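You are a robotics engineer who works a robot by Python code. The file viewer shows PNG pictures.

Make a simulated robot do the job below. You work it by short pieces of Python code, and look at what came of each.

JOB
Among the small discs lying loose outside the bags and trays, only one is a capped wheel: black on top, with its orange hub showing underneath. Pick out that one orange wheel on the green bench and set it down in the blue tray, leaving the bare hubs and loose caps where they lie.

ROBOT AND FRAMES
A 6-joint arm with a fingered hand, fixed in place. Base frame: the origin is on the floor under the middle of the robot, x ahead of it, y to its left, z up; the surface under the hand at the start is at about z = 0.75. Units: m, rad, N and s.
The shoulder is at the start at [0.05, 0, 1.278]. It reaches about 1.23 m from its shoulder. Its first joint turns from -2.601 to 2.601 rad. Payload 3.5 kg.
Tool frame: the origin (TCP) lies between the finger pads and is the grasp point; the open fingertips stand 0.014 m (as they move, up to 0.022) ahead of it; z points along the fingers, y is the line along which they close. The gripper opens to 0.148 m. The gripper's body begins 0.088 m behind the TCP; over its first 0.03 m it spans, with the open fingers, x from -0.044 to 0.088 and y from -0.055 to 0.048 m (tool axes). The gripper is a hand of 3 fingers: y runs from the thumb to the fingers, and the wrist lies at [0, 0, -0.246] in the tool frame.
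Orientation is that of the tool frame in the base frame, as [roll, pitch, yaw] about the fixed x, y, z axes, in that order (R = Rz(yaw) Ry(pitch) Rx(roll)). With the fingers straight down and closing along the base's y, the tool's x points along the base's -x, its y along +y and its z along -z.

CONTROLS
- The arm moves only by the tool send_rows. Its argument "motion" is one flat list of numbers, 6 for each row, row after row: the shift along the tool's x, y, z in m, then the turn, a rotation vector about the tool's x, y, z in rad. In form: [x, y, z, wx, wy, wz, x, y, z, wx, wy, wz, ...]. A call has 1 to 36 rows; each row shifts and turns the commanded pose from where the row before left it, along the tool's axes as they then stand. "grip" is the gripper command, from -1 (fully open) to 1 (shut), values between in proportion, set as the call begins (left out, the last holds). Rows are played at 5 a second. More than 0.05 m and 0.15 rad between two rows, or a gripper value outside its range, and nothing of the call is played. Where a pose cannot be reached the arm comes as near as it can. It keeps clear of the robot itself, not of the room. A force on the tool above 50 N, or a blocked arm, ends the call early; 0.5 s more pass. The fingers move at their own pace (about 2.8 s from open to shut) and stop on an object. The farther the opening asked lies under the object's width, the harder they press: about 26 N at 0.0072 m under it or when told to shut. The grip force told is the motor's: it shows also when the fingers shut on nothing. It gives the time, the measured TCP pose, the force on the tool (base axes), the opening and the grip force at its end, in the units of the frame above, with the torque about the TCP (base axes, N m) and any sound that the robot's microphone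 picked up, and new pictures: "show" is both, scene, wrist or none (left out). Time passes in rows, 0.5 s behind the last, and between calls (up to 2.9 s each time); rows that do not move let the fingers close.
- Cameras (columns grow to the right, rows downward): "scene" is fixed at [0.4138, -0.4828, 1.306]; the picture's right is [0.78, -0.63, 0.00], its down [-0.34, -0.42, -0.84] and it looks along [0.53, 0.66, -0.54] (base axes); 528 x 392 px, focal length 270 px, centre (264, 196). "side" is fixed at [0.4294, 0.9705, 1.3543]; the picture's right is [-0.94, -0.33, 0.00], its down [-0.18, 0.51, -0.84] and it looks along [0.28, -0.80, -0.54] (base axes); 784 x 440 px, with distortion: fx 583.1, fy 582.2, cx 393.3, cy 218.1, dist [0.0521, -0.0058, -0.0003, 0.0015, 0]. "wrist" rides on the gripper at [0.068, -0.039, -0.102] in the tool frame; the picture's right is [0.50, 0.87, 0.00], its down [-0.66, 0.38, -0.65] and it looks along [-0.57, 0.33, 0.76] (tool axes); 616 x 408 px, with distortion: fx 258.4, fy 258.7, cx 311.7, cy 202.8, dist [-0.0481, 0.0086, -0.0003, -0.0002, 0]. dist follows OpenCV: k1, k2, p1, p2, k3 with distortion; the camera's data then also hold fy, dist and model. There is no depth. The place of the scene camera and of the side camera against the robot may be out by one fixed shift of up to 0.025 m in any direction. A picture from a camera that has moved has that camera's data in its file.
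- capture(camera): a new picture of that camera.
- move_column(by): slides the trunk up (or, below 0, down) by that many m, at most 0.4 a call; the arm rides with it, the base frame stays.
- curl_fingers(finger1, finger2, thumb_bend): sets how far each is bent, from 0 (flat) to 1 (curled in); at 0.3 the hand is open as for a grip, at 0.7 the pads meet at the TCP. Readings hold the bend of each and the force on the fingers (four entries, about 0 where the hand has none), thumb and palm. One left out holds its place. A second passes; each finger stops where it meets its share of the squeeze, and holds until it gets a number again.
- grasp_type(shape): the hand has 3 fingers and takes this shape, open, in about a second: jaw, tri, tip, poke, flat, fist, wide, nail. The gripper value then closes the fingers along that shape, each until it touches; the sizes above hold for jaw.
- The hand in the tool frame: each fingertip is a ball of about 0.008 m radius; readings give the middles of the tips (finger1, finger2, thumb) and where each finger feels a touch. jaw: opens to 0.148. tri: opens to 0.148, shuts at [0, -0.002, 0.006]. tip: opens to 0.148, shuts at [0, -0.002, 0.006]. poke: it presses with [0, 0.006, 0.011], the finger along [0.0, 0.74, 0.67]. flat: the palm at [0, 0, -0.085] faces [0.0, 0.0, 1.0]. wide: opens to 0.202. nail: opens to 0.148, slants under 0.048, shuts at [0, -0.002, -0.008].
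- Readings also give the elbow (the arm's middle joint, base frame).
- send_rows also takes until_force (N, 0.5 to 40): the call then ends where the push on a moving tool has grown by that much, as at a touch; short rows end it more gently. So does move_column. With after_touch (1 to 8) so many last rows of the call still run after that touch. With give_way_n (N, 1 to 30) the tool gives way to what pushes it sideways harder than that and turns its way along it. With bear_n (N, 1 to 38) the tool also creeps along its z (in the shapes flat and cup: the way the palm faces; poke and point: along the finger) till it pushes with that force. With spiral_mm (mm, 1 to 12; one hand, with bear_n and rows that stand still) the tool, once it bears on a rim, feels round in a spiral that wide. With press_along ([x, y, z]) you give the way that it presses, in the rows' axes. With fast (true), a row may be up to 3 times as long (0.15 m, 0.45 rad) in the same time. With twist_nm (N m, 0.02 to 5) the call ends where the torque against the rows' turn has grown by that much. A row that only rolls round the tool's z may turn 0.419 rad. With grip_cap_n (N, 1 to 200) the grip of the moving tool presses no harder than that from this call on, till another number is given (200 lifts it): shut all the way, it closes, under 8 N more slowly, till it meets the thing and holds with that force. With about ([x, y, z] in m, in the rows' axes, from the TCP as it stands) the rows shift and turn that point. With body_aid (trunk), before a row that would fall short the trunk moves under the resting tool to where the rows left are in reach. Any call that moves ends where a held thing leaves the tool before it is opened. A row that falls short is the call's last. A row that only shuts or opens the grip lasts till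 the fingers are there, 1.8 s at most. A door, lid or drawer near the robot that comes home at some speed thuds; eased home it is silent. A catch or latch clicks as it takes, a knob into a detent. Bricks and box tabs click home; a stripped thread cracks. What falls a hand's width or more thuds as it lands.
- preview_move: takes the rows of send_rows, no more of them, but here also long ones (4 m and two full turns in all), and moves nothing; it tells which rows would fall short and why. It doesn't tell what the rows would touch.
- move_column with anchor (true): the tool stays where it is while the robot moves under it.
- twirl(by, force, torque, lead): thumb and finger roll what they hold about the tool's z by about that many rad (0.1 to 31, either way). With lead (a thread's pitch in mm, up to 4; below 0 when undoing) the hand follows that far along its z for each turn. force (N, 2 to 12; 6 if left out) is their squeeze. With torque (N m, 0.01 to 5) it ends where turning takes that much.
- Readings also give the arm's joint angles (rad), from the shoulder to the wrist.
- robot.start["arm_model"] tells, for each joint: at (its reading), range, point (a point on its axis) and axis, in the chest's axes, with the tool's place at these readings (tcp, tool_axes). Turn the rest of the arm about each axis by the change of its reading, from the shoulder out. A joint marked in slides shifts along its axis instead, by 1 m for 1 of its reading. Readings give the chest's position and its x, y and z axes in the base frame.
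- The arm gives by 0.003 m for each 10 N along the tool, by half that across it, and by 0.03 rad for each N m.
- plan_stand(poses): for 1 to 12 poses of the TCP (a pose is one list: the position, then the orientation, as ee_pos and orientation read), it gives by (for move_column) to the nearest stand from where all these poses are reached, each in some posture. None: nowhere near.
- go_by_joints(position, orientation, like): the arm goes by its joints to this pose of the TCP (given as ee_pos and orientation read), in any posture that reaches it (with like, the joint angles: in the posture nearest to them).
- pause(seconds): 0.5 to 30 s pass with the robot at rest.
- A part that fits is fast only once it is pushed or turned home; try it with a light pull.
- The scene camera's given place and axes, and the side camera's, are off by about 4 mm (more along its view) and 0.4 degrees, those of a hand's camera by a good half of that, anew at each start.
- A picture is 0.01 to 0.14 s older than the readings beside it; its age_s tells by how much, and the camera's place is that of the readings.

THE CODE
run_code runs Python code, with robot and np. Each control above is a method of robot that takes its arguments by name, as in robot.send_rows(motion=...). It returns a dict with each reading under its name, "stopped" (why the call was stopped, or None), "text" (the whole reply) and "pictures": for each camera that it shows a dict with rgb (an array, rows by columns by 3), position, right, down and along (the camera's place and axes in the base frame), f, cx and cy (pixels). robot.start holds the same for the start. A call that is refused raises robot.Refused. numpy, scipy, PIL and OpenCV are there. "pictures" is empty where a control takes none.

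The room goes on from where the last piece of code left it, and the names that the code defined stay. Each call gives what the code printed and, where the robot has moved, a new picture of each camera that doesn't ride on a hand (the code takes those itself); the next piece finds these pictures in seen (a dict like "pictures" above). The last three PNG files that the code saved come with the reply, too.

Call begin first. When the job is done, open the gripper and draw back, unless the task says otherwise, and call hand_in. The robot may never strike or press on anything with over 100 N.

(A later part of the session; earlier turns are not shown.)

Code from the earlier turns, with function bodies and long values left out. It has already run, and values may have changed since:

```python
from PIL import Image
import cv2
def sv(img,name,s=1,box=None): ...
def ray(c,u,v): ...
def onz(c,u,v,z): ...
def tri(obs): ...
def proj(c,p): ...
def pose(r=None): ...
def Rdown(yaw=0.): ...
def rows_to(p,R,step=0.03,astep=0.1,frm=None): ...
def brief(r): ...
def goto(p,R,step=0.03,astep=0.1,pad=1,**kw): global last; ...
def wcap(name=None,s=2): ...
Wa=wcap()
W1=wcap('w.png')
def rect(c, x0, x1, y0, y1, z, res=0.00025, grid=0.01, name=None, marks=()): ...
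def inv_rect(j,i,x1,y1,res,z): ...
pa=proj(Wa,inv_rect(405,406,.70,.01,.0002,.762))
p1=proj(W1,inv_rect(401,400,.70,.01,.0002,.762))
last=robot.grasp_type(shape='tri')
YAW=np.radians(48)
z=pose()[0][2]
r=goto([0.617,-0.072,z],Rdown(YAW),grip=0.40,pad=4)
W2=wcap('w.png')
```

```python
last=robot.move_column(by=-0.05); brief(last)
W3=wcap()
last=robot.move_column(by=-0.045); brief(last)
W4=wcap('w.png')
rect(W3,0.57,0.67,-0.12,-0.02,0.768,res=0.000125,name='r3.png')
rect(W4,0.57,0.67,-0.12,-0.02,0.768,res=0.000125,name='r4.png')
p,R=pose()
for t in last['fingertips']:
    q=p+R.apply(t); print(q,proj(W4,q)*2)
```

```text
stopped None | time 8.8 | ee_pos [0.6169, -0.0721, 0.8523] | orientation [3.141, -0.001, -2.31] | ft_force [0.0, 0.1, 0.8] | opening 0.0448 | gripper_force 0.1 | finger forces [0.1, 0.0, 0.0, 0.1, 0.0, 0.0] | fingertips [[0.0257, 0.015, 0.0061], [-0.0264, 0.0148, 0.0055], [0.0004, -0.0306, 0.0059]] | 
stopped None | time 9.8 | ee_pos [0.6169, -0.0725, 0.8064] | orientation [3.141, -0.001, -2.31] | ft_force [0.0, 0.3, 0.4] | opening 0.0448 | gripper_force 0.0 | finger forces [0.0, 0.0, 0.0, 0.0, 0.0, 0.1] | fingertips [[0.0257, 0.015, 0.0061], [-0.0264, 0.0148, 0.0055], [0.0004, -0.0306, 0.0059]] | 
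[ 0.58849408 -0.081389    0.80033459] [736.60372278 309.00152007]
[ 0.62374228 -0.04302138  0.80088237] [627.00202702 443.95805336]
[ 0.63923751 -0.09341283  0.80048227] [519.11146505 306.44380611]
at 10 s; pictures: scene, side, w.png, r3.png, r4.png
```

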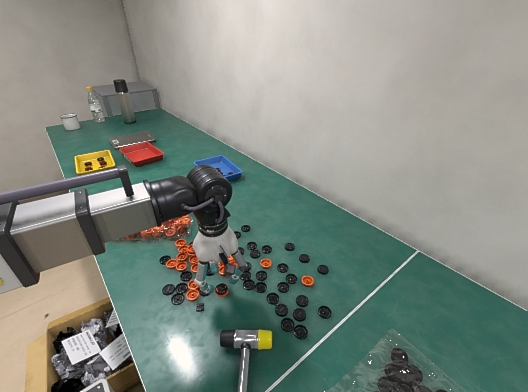

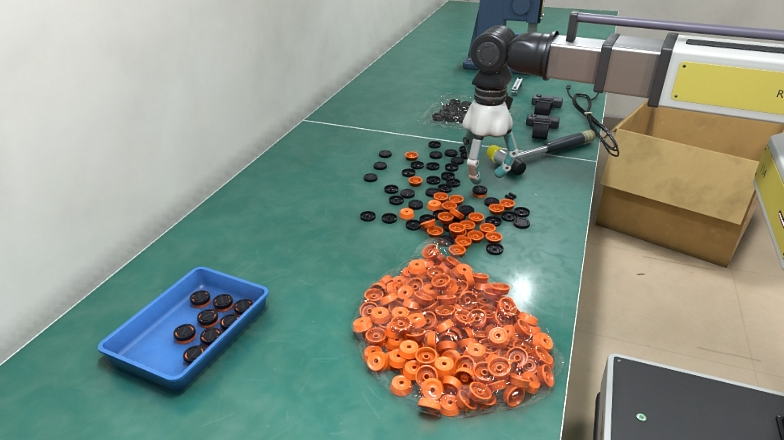

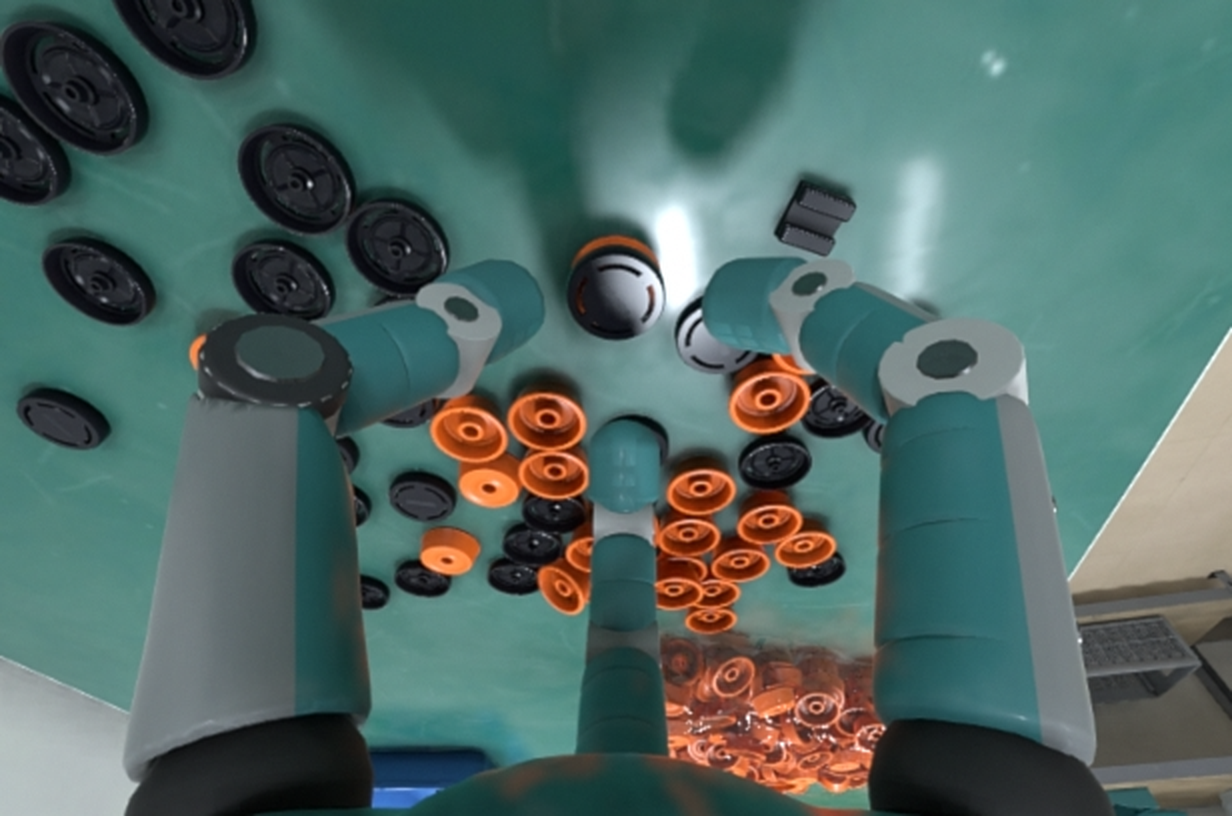

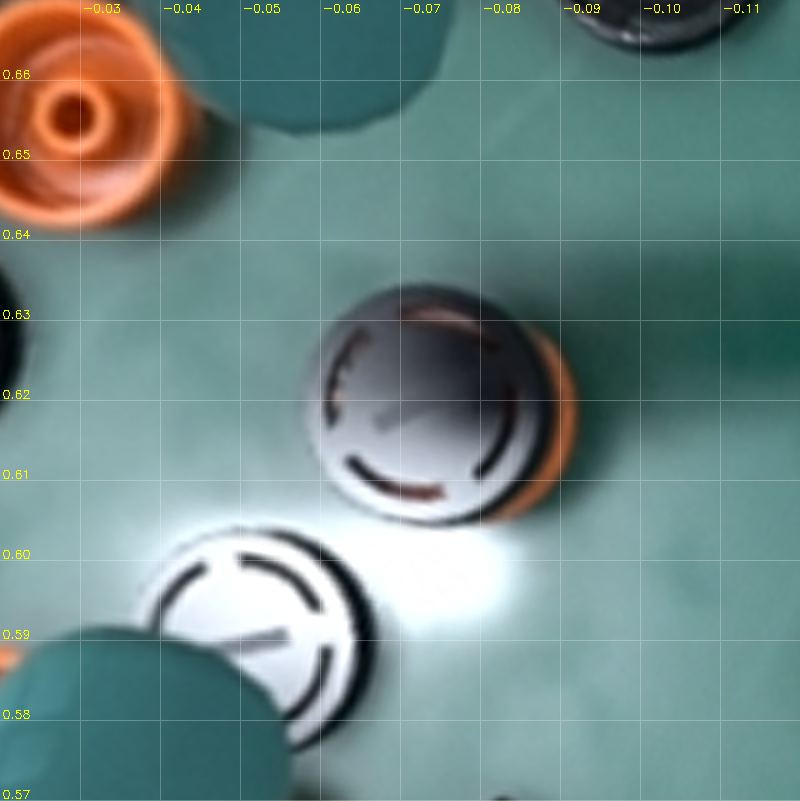

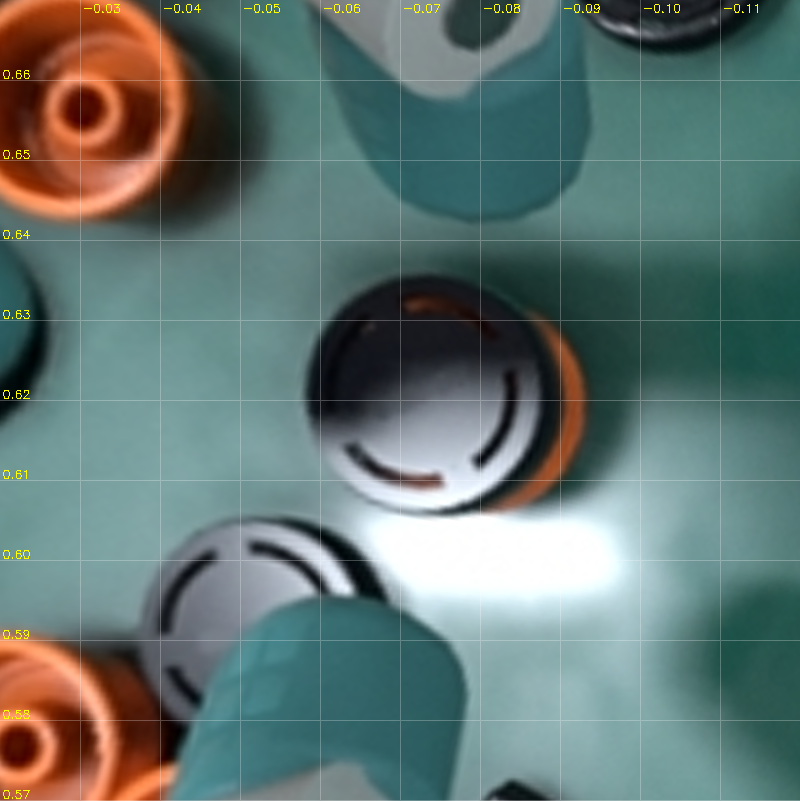

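```python
z=pose()[0][2]
r=goto([0.619,-0.0722,z],Rdown(YAW),pad=2); brief(r)
last=robot.move_column(by=-0.028,until_force=3); brief(last)
W5=wcap('w.png')
rect(W5,0.57,0.67,-0.12,-0.02,0.768,res=0.000125,name='r4.png')
```

```text
stopped None | time 10.5 | ee_pos [0.619, -0.073, 0.8069] | orientation [3.14, 0.0, -2.303] | ft_force [0.3, 0.2, 0.5] | opening 0.0448 | gripper_force 0.0 | finger forces [0.0, 0.0, 0.0, 0.0, 0.0, 0.0] | fingertips [[0.0257, 0.015, 0.0061], [-0.0264, 0.0148, 0.0055], [0.0004, -0.0306, 0.0059]] | 
stopped None | time 13.0 | ee_pos [0.6185, -0.0716, 0.7794] | orientation [-3.142, 0.0, -2.303] | ft_force [0.5, 0.7, 0.8] | opening 0.0448 | gripper_force 0.0 | finger forces [0.0, 0.1, 0.0, 0.0, 0.1, 0.0] | fingertips [[0.0257, 0.015, 0.0061], [-0.0264, 0.0148, 0.0055], [0.0004, -0.0306, 0.0059]] |
at 13 s; pictures: scene, side, w.png, r4.png
```

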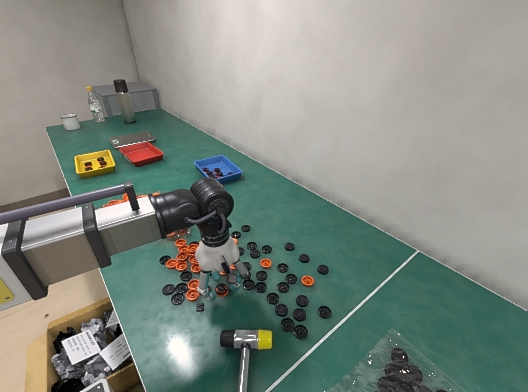

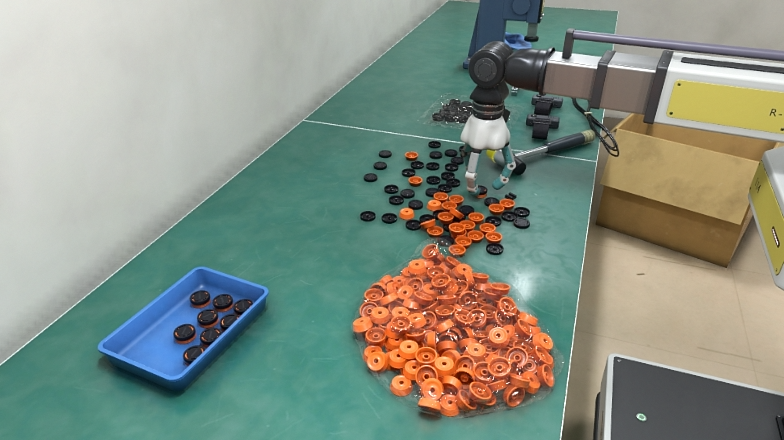

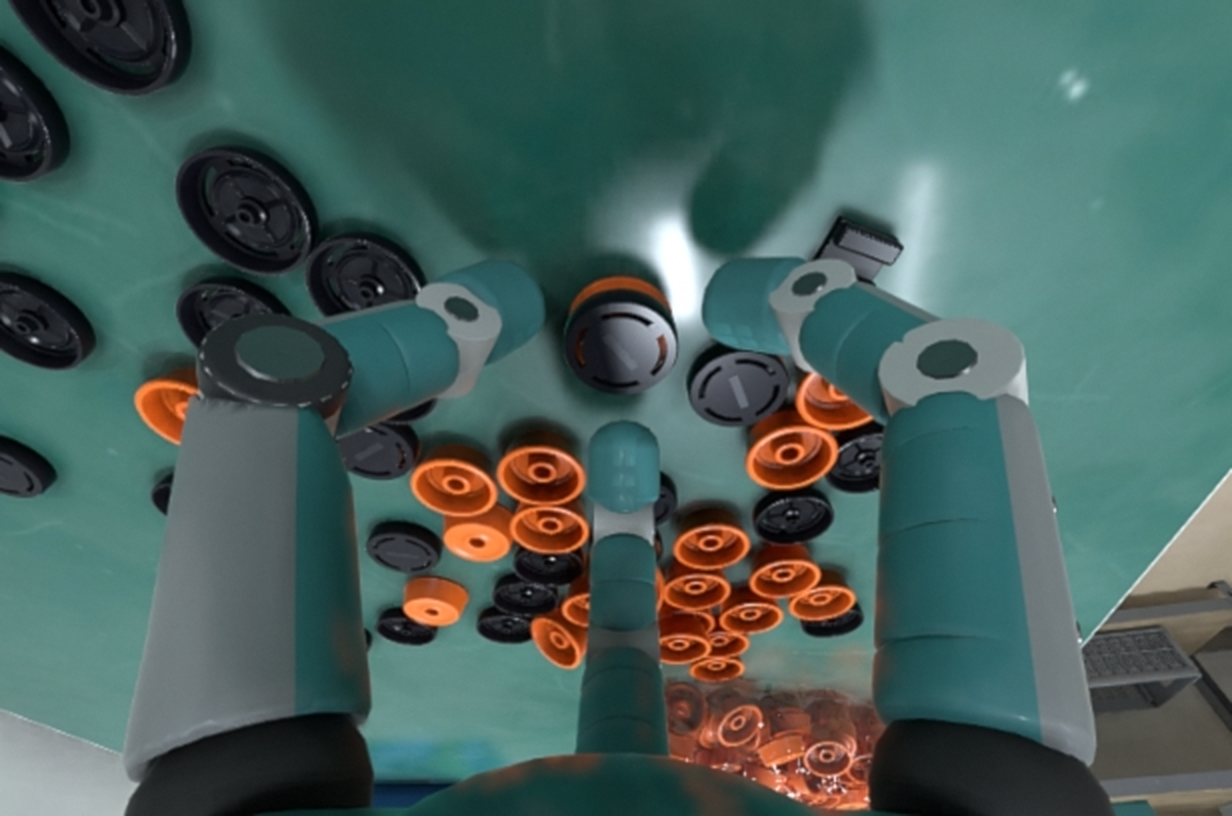

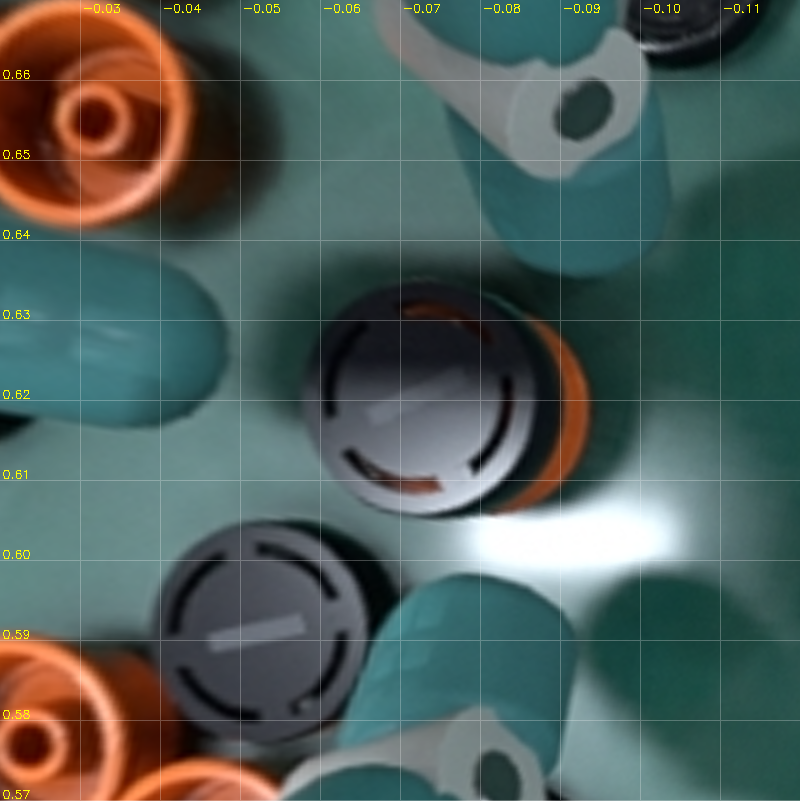

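```python
last=robot.move_column(by=-0.010,until_force=2.5); brief(last)
if not last['stopped']:
    for i in range(3):
        last=robot.move_column(by=-0.003,until_force=2.5); brief(last)
        if last['stopped'] or last['ft_force'][2]>2.5 or max(last['finger forces'])>0.8: break
print(last['text'])
W6=wcap('w.png')
```

```text
stopped None | time 14.2 | ee_pos [0.6199, -0.0716, 0.7695] | orientation [-3.142, 0.0, -2.303] | ft_force [0.4, 0.0, 0.1] | opening 0.0448 | gripper_force 0.1 | finger forces [0.0, 0.0, 0.0, 0.0, 0.0, 0.1] | fingertips [[0.0257, 0.015, 0.0061], [-0.0264, 0.0148, 0.0055], [0.0004, -0.0306, 0.0059]] | 
stopped None | time 14.9 | ee_pos [0.6185, -0.0724, 0.7657] | orientation [-3.142, 0.0, -2.303] | ft_force [0.6, 0.5, -0.8] | opening 0.0448 | gripper_force 0.0 | finger forces [0.0, 0.0, 0.0, 0.0, 0.1, 0.0] | fingertips [[0.0257, 0.015, 0.0061], [-0.0264, 0.0148, 0.0055], [0.0004, -0.0306, 0.0059]] | 
stopped the force on the tool changed by as much as was asked; the commanded pose is now the measured one | time 15.9 | ee_pos [0.6192, -0.0722, 0.7644] | orientation [3.14, 0.0, -2.303] | ft_force [-0.1, 0.6, 6.3] | opening 0.0455 | gripper_force 0.0 | finger forces [1.9, 3.1, 0.1, 0.0, 1.0, 0.0] | fingertips [[0.0257, 0.015, 0.0061], [-0.0255, 0.0158, 0.0048], [0.0004, -0.0306, 0.0059]] | 
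time: 15.9
ee_pos: [0.6192, -0.0722, 0.7644]
orientation: [3.14, 0.0, -2.303]
ft_force: [-0.1, 0.6, 6.3]
wrist_torque: [0.05, 0.03, 0.0]
opening: 0.0455
gripper_force: 0.0
shape: tri
bend: [0.58, 0.58, 0.58]
finger forces: [1.9, 3.1, 0.1, 0.0, 1.0, 0.0]
fingertips: [[0.0257, 0.015, 0.0061], [-0.0255, 0.0158, 0.0048], [0.0004, -0.0306, 0.0059]]
touch: [[0.0248, 0.0147, 0.015], [-0.0252, 0.0141, 0.0147], [-0.0013, -0.0318, 0.0157]]
joint angles: [0.126, 0.0, 0.066, 0.066, 0.0, -1.573, -2.538]
elbow: [0.5169, -0.0612, 1.0079]
trunk travel left (down, up): [-0.526, 0.444]
chest position: [-0.0009, -0.0003, 1.0103]
chest axes: [[1.0, 0.0, 0.0003], [0.0, 1.0, -0.0001], [-0.0003, 0.0001, 1.0]]
stopped: the force on the tool changed by as much as was asked; the commanded pose is now the measured one
at 16 s; pictures: scene, side, w.png
```

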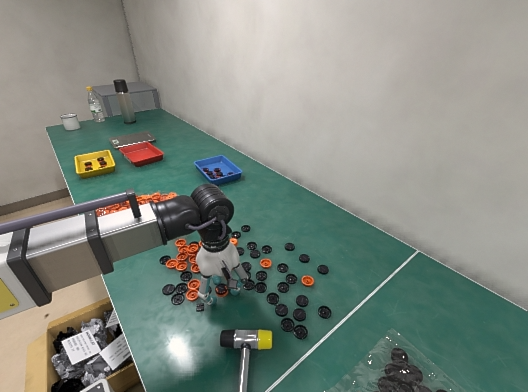

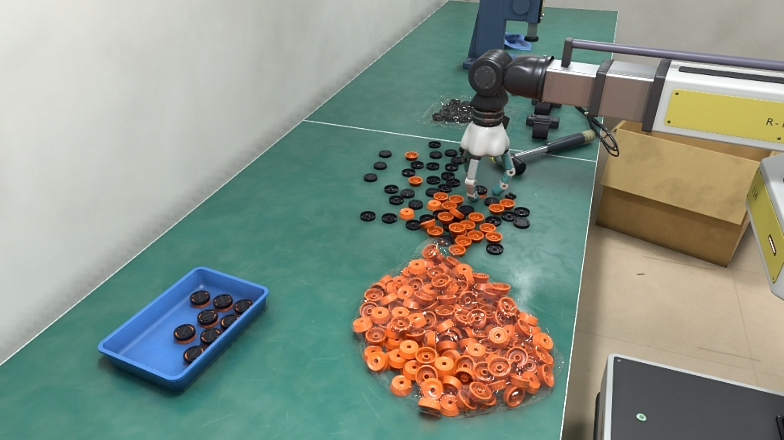

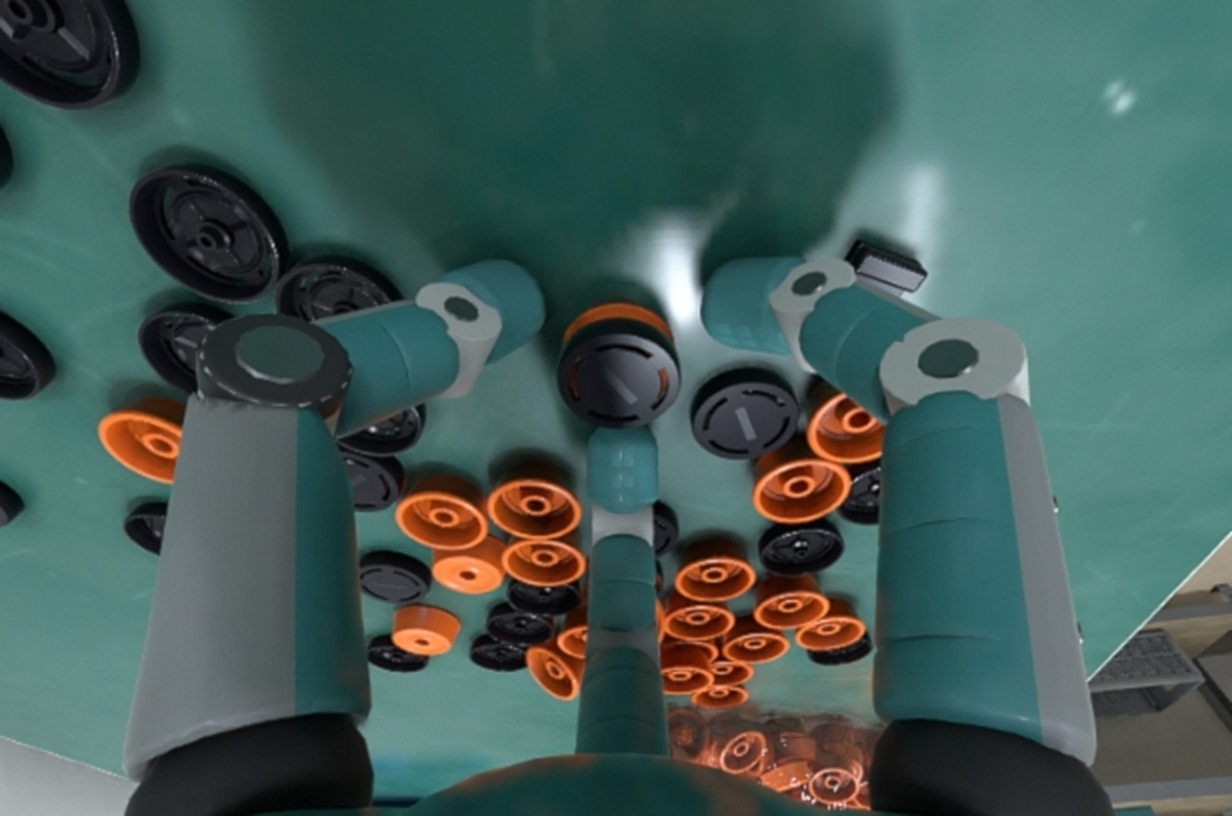

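```python
last=robot.move_column(by=0.002); brief(last)
last=robot.send_rows(motion=[0.]*6*8,grip=0.85,grip_cap_n=7.5); print(last['text'])
W7=wcap('w.png')
```

```text
stopped None | time 16.7 | ee_pos [0.6186, -0.0721, 0.7666] | orientation [3.14, 0.0, -2.303] | ft_force [-1.1, 0.3, -0.5] | opening 0.0424 | gripper_force 0.0 | finger forces [0.0, 0.0, 0.0, 0.0, 0.1, 0.0] | fingertips [[0.0265, 0.0152, 0.006], [-0.0266, 0.0144, 0.0062], [0.0002, -0.0305, 0.0064]] | 
time: 19.1
ee_pos: [0.619, -0.0725, 0.7666]
orientation: [-3.142, 0.0, -2.303]
ft_force: [0.4, -0.3, -0.5]
mean force: [-0.01, -0.03, 0.5]
wrist_torque: [-0.01, 0.04, 0.0]
opening: 0.0256
gripper_force: 7.5
shape: tri
bend: [0.63, 0.63, 0.63]
finger forces: [7.4, 7.2, 0.0, 0.1, 7.1, 0.0]
fingertips: [[0.0175, 0.0109, 0.0056], [-0.018, 0.0108, 0.0059], [-0.0001, -0.0199, 0.0064]]
touch: [[0.0146, 0.008, 0.0058], [-0.0131, 0.0077, 0.0061], [0.0002, -0.0149, 0.0064]]
joint angles: [0.126, 0.0, 0.066, 0.066, -0.002, -1.573, -2.538]
elbow: [0.5202, -0.0595, 1.0134]
joints allow a turn about the tool's z of: [5.411, -0.349]
trunk travel left (down, up): [-0.528, 0.442]
chest position: [0.0003, -0.0007, 1.0128]
chest axes: [[1.0, 0.0, 0.0], [0.0, 1.0, 0.0], [0.0, 0.0, 1.0]]
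at 19 s; pictures: scene, side, w.png
```

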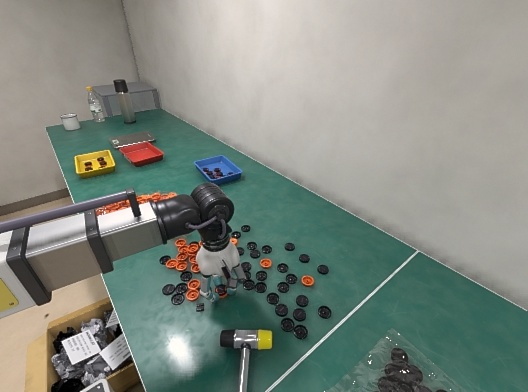

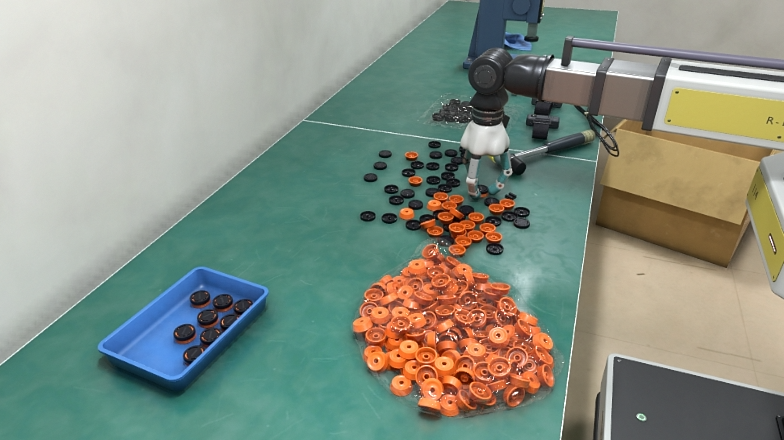

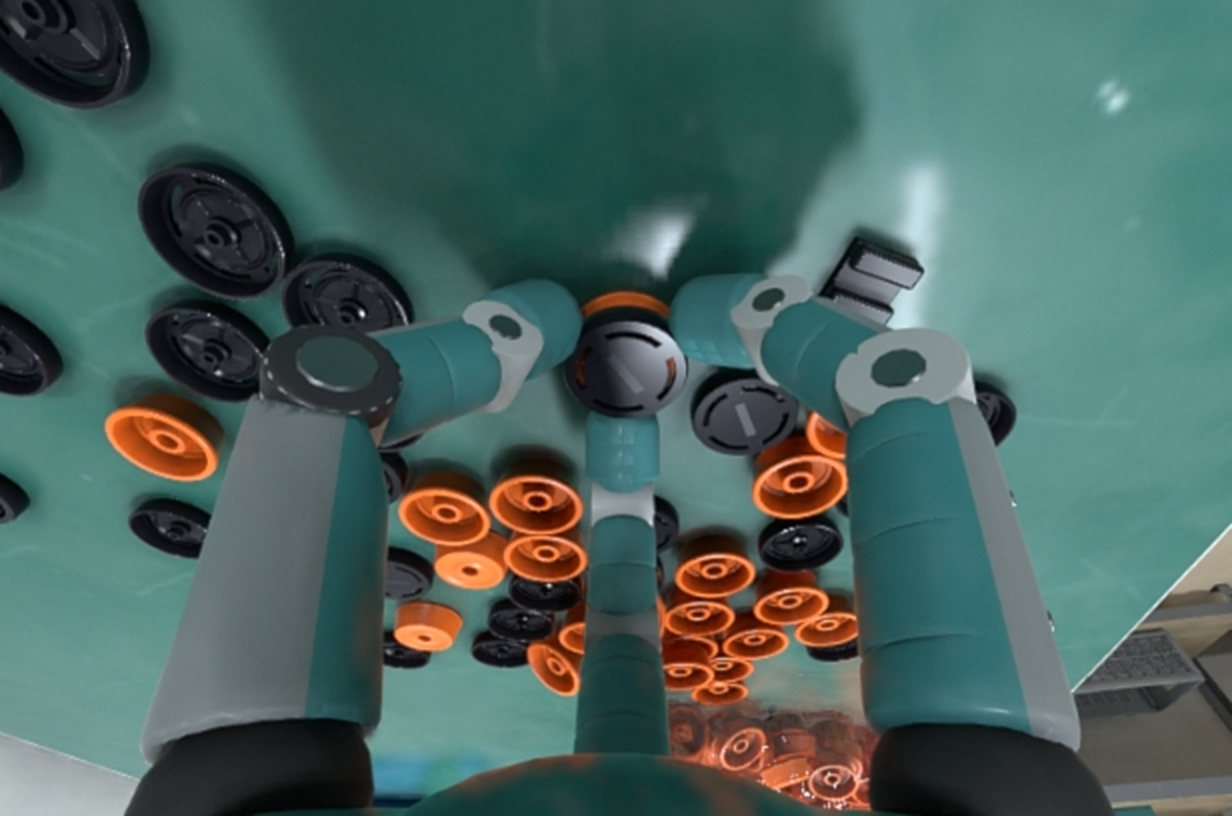

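```python
last=robot.move_column(by=0.015); brief(last)
last=robot.move_column(by=0.13); brief(last)
W8=wcap('w.png')
```

```text
stopped None | time 19.9 | ee_pos [0.6189, -0.0734, 0.7828] | orientation [-3.142, 0.0, -2.303] | ft_force [0.6, 0.3, 0.7] | opening 0.0256 | gripper_force 7.4 | finger forces [7.4, 7.1, 0.1, 0.1, 7.2, 0.0] | fingertips [[0.0175, 0.0109, 0.0056], [-0.018, 0.0108, 0.0059], [-0.0001, -0.0199, 0.0064]] | 
stopped None | time 21.9 | ee_pos [0.6186, -0.0738, 0.9119] | orientation [-3.142, 0.0, -2.303] | ft_force [-0.4, 0.6, 1.0] | opening 0.0256 | gripper_force 7.9 | finger forces [7.4, 7.3, 0.0, 0.0, 7.3, 0.0] | fingertips [[0.0175, 0.0109, 0.0056], [-0.018, 0.0108, 0.0059], [-0.0001, -0.0199, 0.0064]] |
at 22 s; pictures: scene, side, w.png
```

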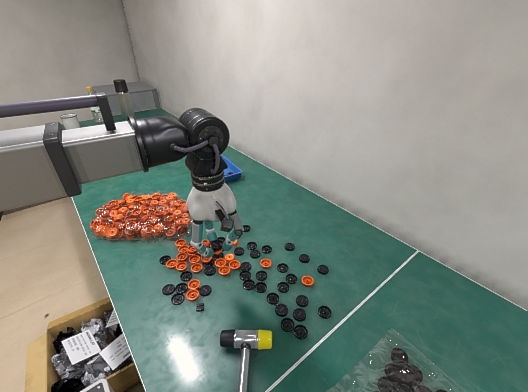

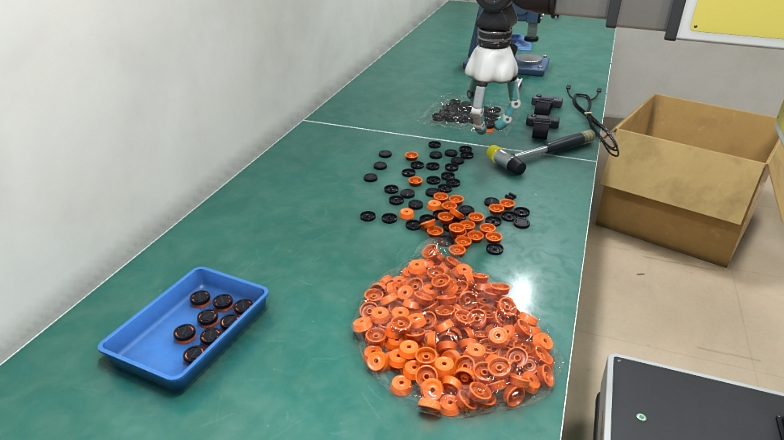

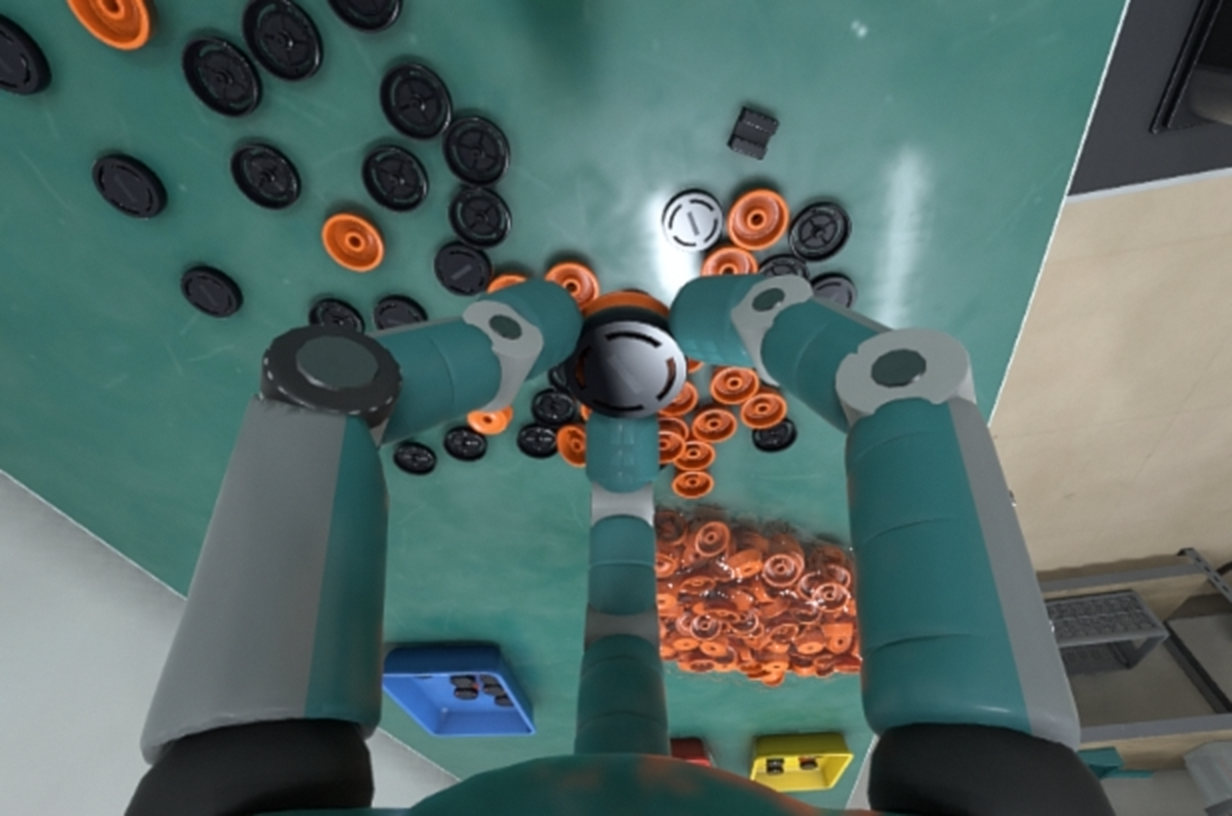

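```python
z=pose()[0][2]
m=rows_to([0.80,0.05,z],Rdown(YAW),0.025)
m2=rows_to([0.90,0.46,z],Rdown(YAW),0.025,frm=(np.array([0.80,0.05,z]),Rdown(YAW)))
print(len(m+m2)/6)
pv=robot.preview_move(motion=m+m2)['text'];print(pv)
if 'every row' in pv:
    last=robot.send_rows(motion=m+m2+[0.]*12); print(last['text'])
    W9=wcap('w.png')
    rect(W9,0.80,1.05,0.35,0.62,0.768,res=0.0003,name='r4.png')
```

```text
26.0
every row is in reach
fingertips at the last pose, as now bent (base frame): [[0.88, 0.456, 0.905], [0.905, 0.483, 0.905], [0.915, 0.449, 0.905]]
time: 27.7
ee_pos: [0.9004, 0.4633, 0.9124]
orientation: [-3.142, 0.0, -2.303]
ft_force: [0.2, -0.3, 0.1]
mean force: [-0.01, 0.21, -0.12]
wrist_torque: [-0.01, -0.01, 0.0]
opening: 0.0257
gripper_force: 7.4
shape: tri
bend: [0.63, 0.63, 0.63]
finger forces: [7.1, 6.7, 0.0, 0.0, 7.0, 0.0]
fingertips: [[0.0181, 0.0097, 0.006], [-0.018, 0.0108, 0.0059], [-0.0001, -0.0199, 0.0064]]
touch: [[0.0139, 0.0073, 0.0062], [-0.0133, 0.0083, 0.0057], [0.0002, -0.015, 0.0067]]
joint angles: [-0.499, 0.0, 0.265, 0.265, 0.0, -1.573, -1.913]
elbow: [0.8113, 0.414, 1.1596]
joints allow a turn about the tool's z of: [4.887, -1.047]
trunk travel left (down, up): [-0.673, 0.297]
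chest position: [0.0005, 0.0001, 1.1577]
chest axes: [[1.0, 0.0, -0.0001], [0.0, 1.0, -0.0002], [0.0001, 0.0002, 1.0]]
at 28 s; pictures: scene, side, w.png, r4.png
```

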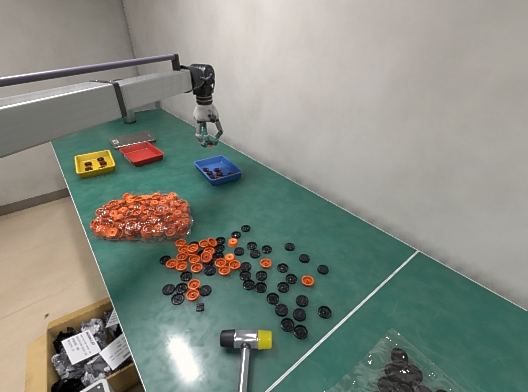

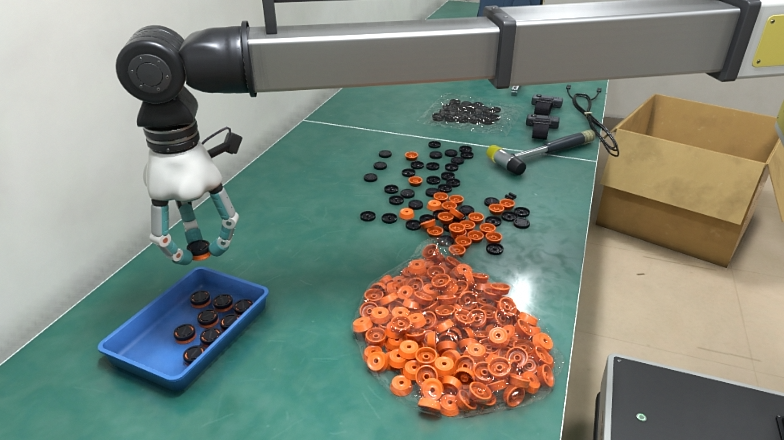

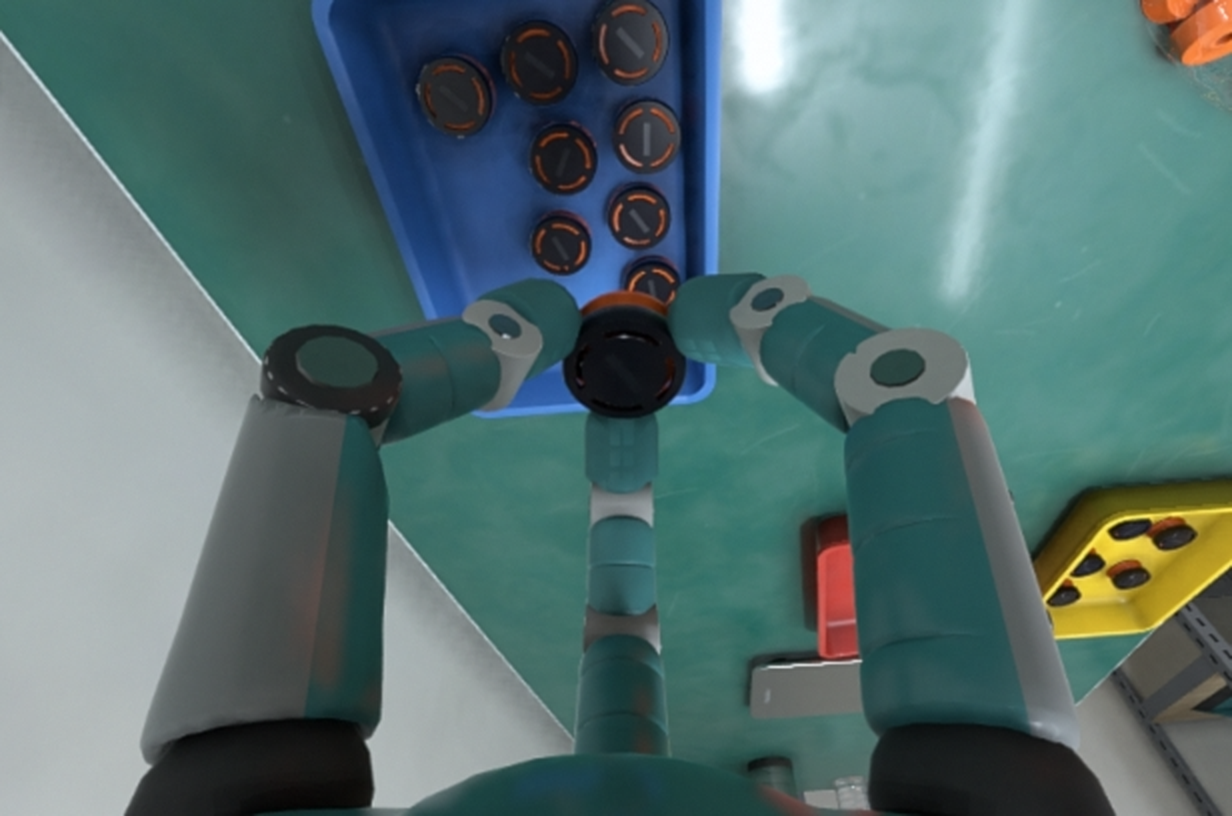

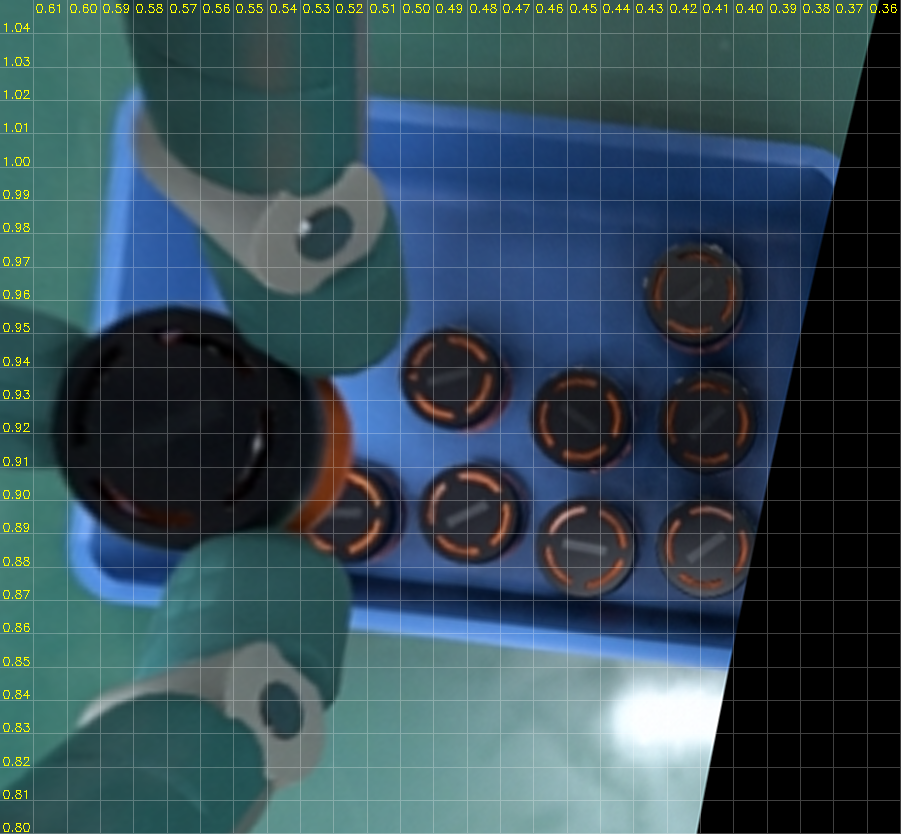

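```python
p,R=pose()
n=np.array([np.sin(np.radians(30)),-np.cos(np.radians(30)),0]); e=np.array([np.cos(np.radians(30)),np.sin(np.radians(30)),0])
for nm,(u,v),off in [('dip',(768,299),.009),('pip',(897,367),.011),('pipouter',(970,365),.011),('dipouter',(806,283),.009)]:
    o,d=ray(W9,u/2,v/2); o=R.inv().apply(o-p); d=R.inv().apply(d)
    t=(off-o@n)/(d@n); q=o+t*d; print(nm,'radius',q@e,'z',q[2])
z=p[2]
r=goto([0.885,0.535,z],Rdown(YAW),0.02,pad=2); brief(r)
W10=wcap('w.png')
rect(W10,0.83,1.05,0.40,0.62,0.768,res=0.00025,name='r4.png')
```

```text
dip radius 0.03908382454920812 z -0.008933323678599711
pip radius 0.051635353371512295 z -0.04266004150815904
pipouter radius 0.059311714205647 z -0.04735270052008071
dipouter radius 0.04683762677457534 z -0.009459156598731394
stopped None | time 29.1 | ee_pos [0.8838, 0.5358, 0.9111] | orientation [-3.142, 0.0, -2.303] | ft_force [0.0, 0.4, 0.9] | opening 0.0259 | gripper_force 7.4 | finger forces [7.8, 6.8, 0.0, 0.1, 7.3, 0.1] | fingertips [[0.0181, 0.0097, 0.006], [-0.019, 0.01, 0.0065], [-0.0001, -0.0199, 0.0064]] |
at 29 s; pictures: scene, side, w.png, r4.png
```

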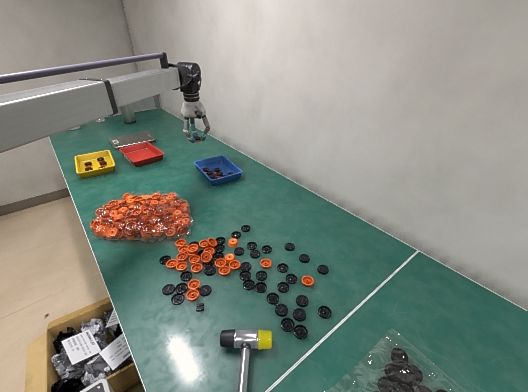

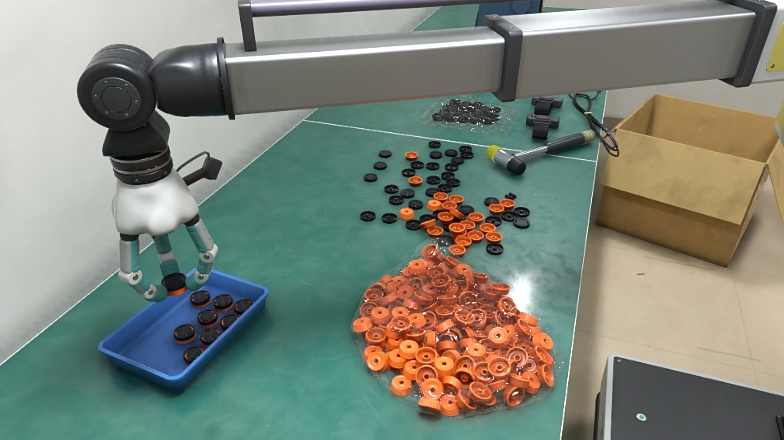

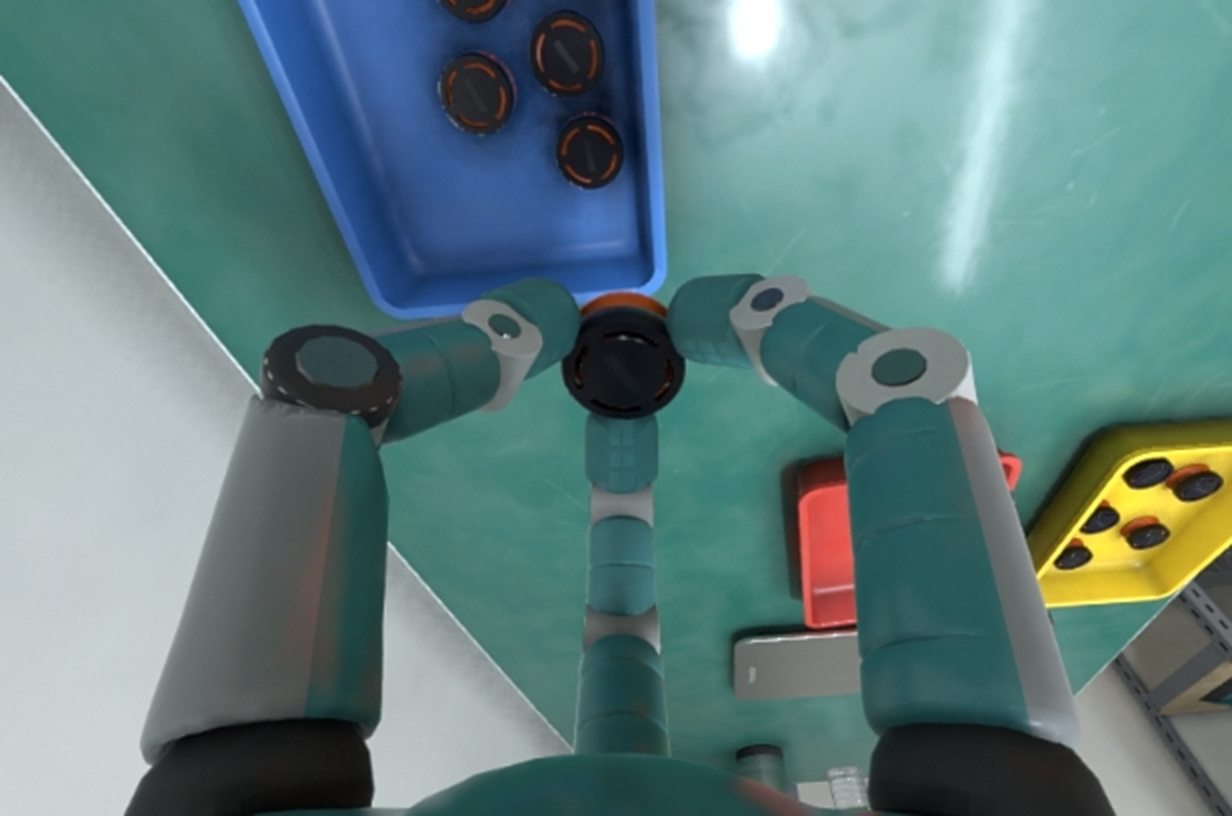

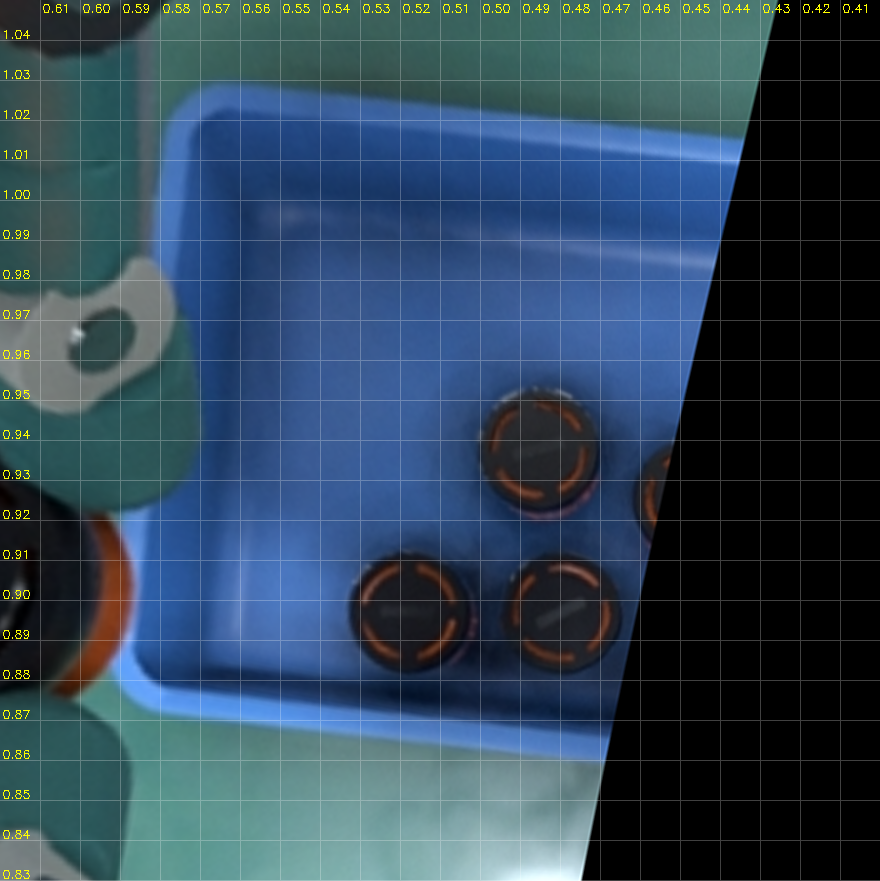

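```python
a=rect(W10,0.83,1.05,0.36,0.62,0.787,res=0.0003)
b=rect(W9,0.83,1.05,0.36,0.62,0.787,res=0.0003)
Image.fromarray(cv2.addWeighted(a,.5,b,.5,0)).save('r3.png')
rect(W10,0.83,1.05,0.40,0.62,0.753,res=0.00025,name='r4.png')
print(W9['position'],W10['position'])
```

```text
[0.8841 0.3864 1.0137] [0.8694 0.4588 1.0129]
at 29 s; pictures: r3.png, r4.png
```

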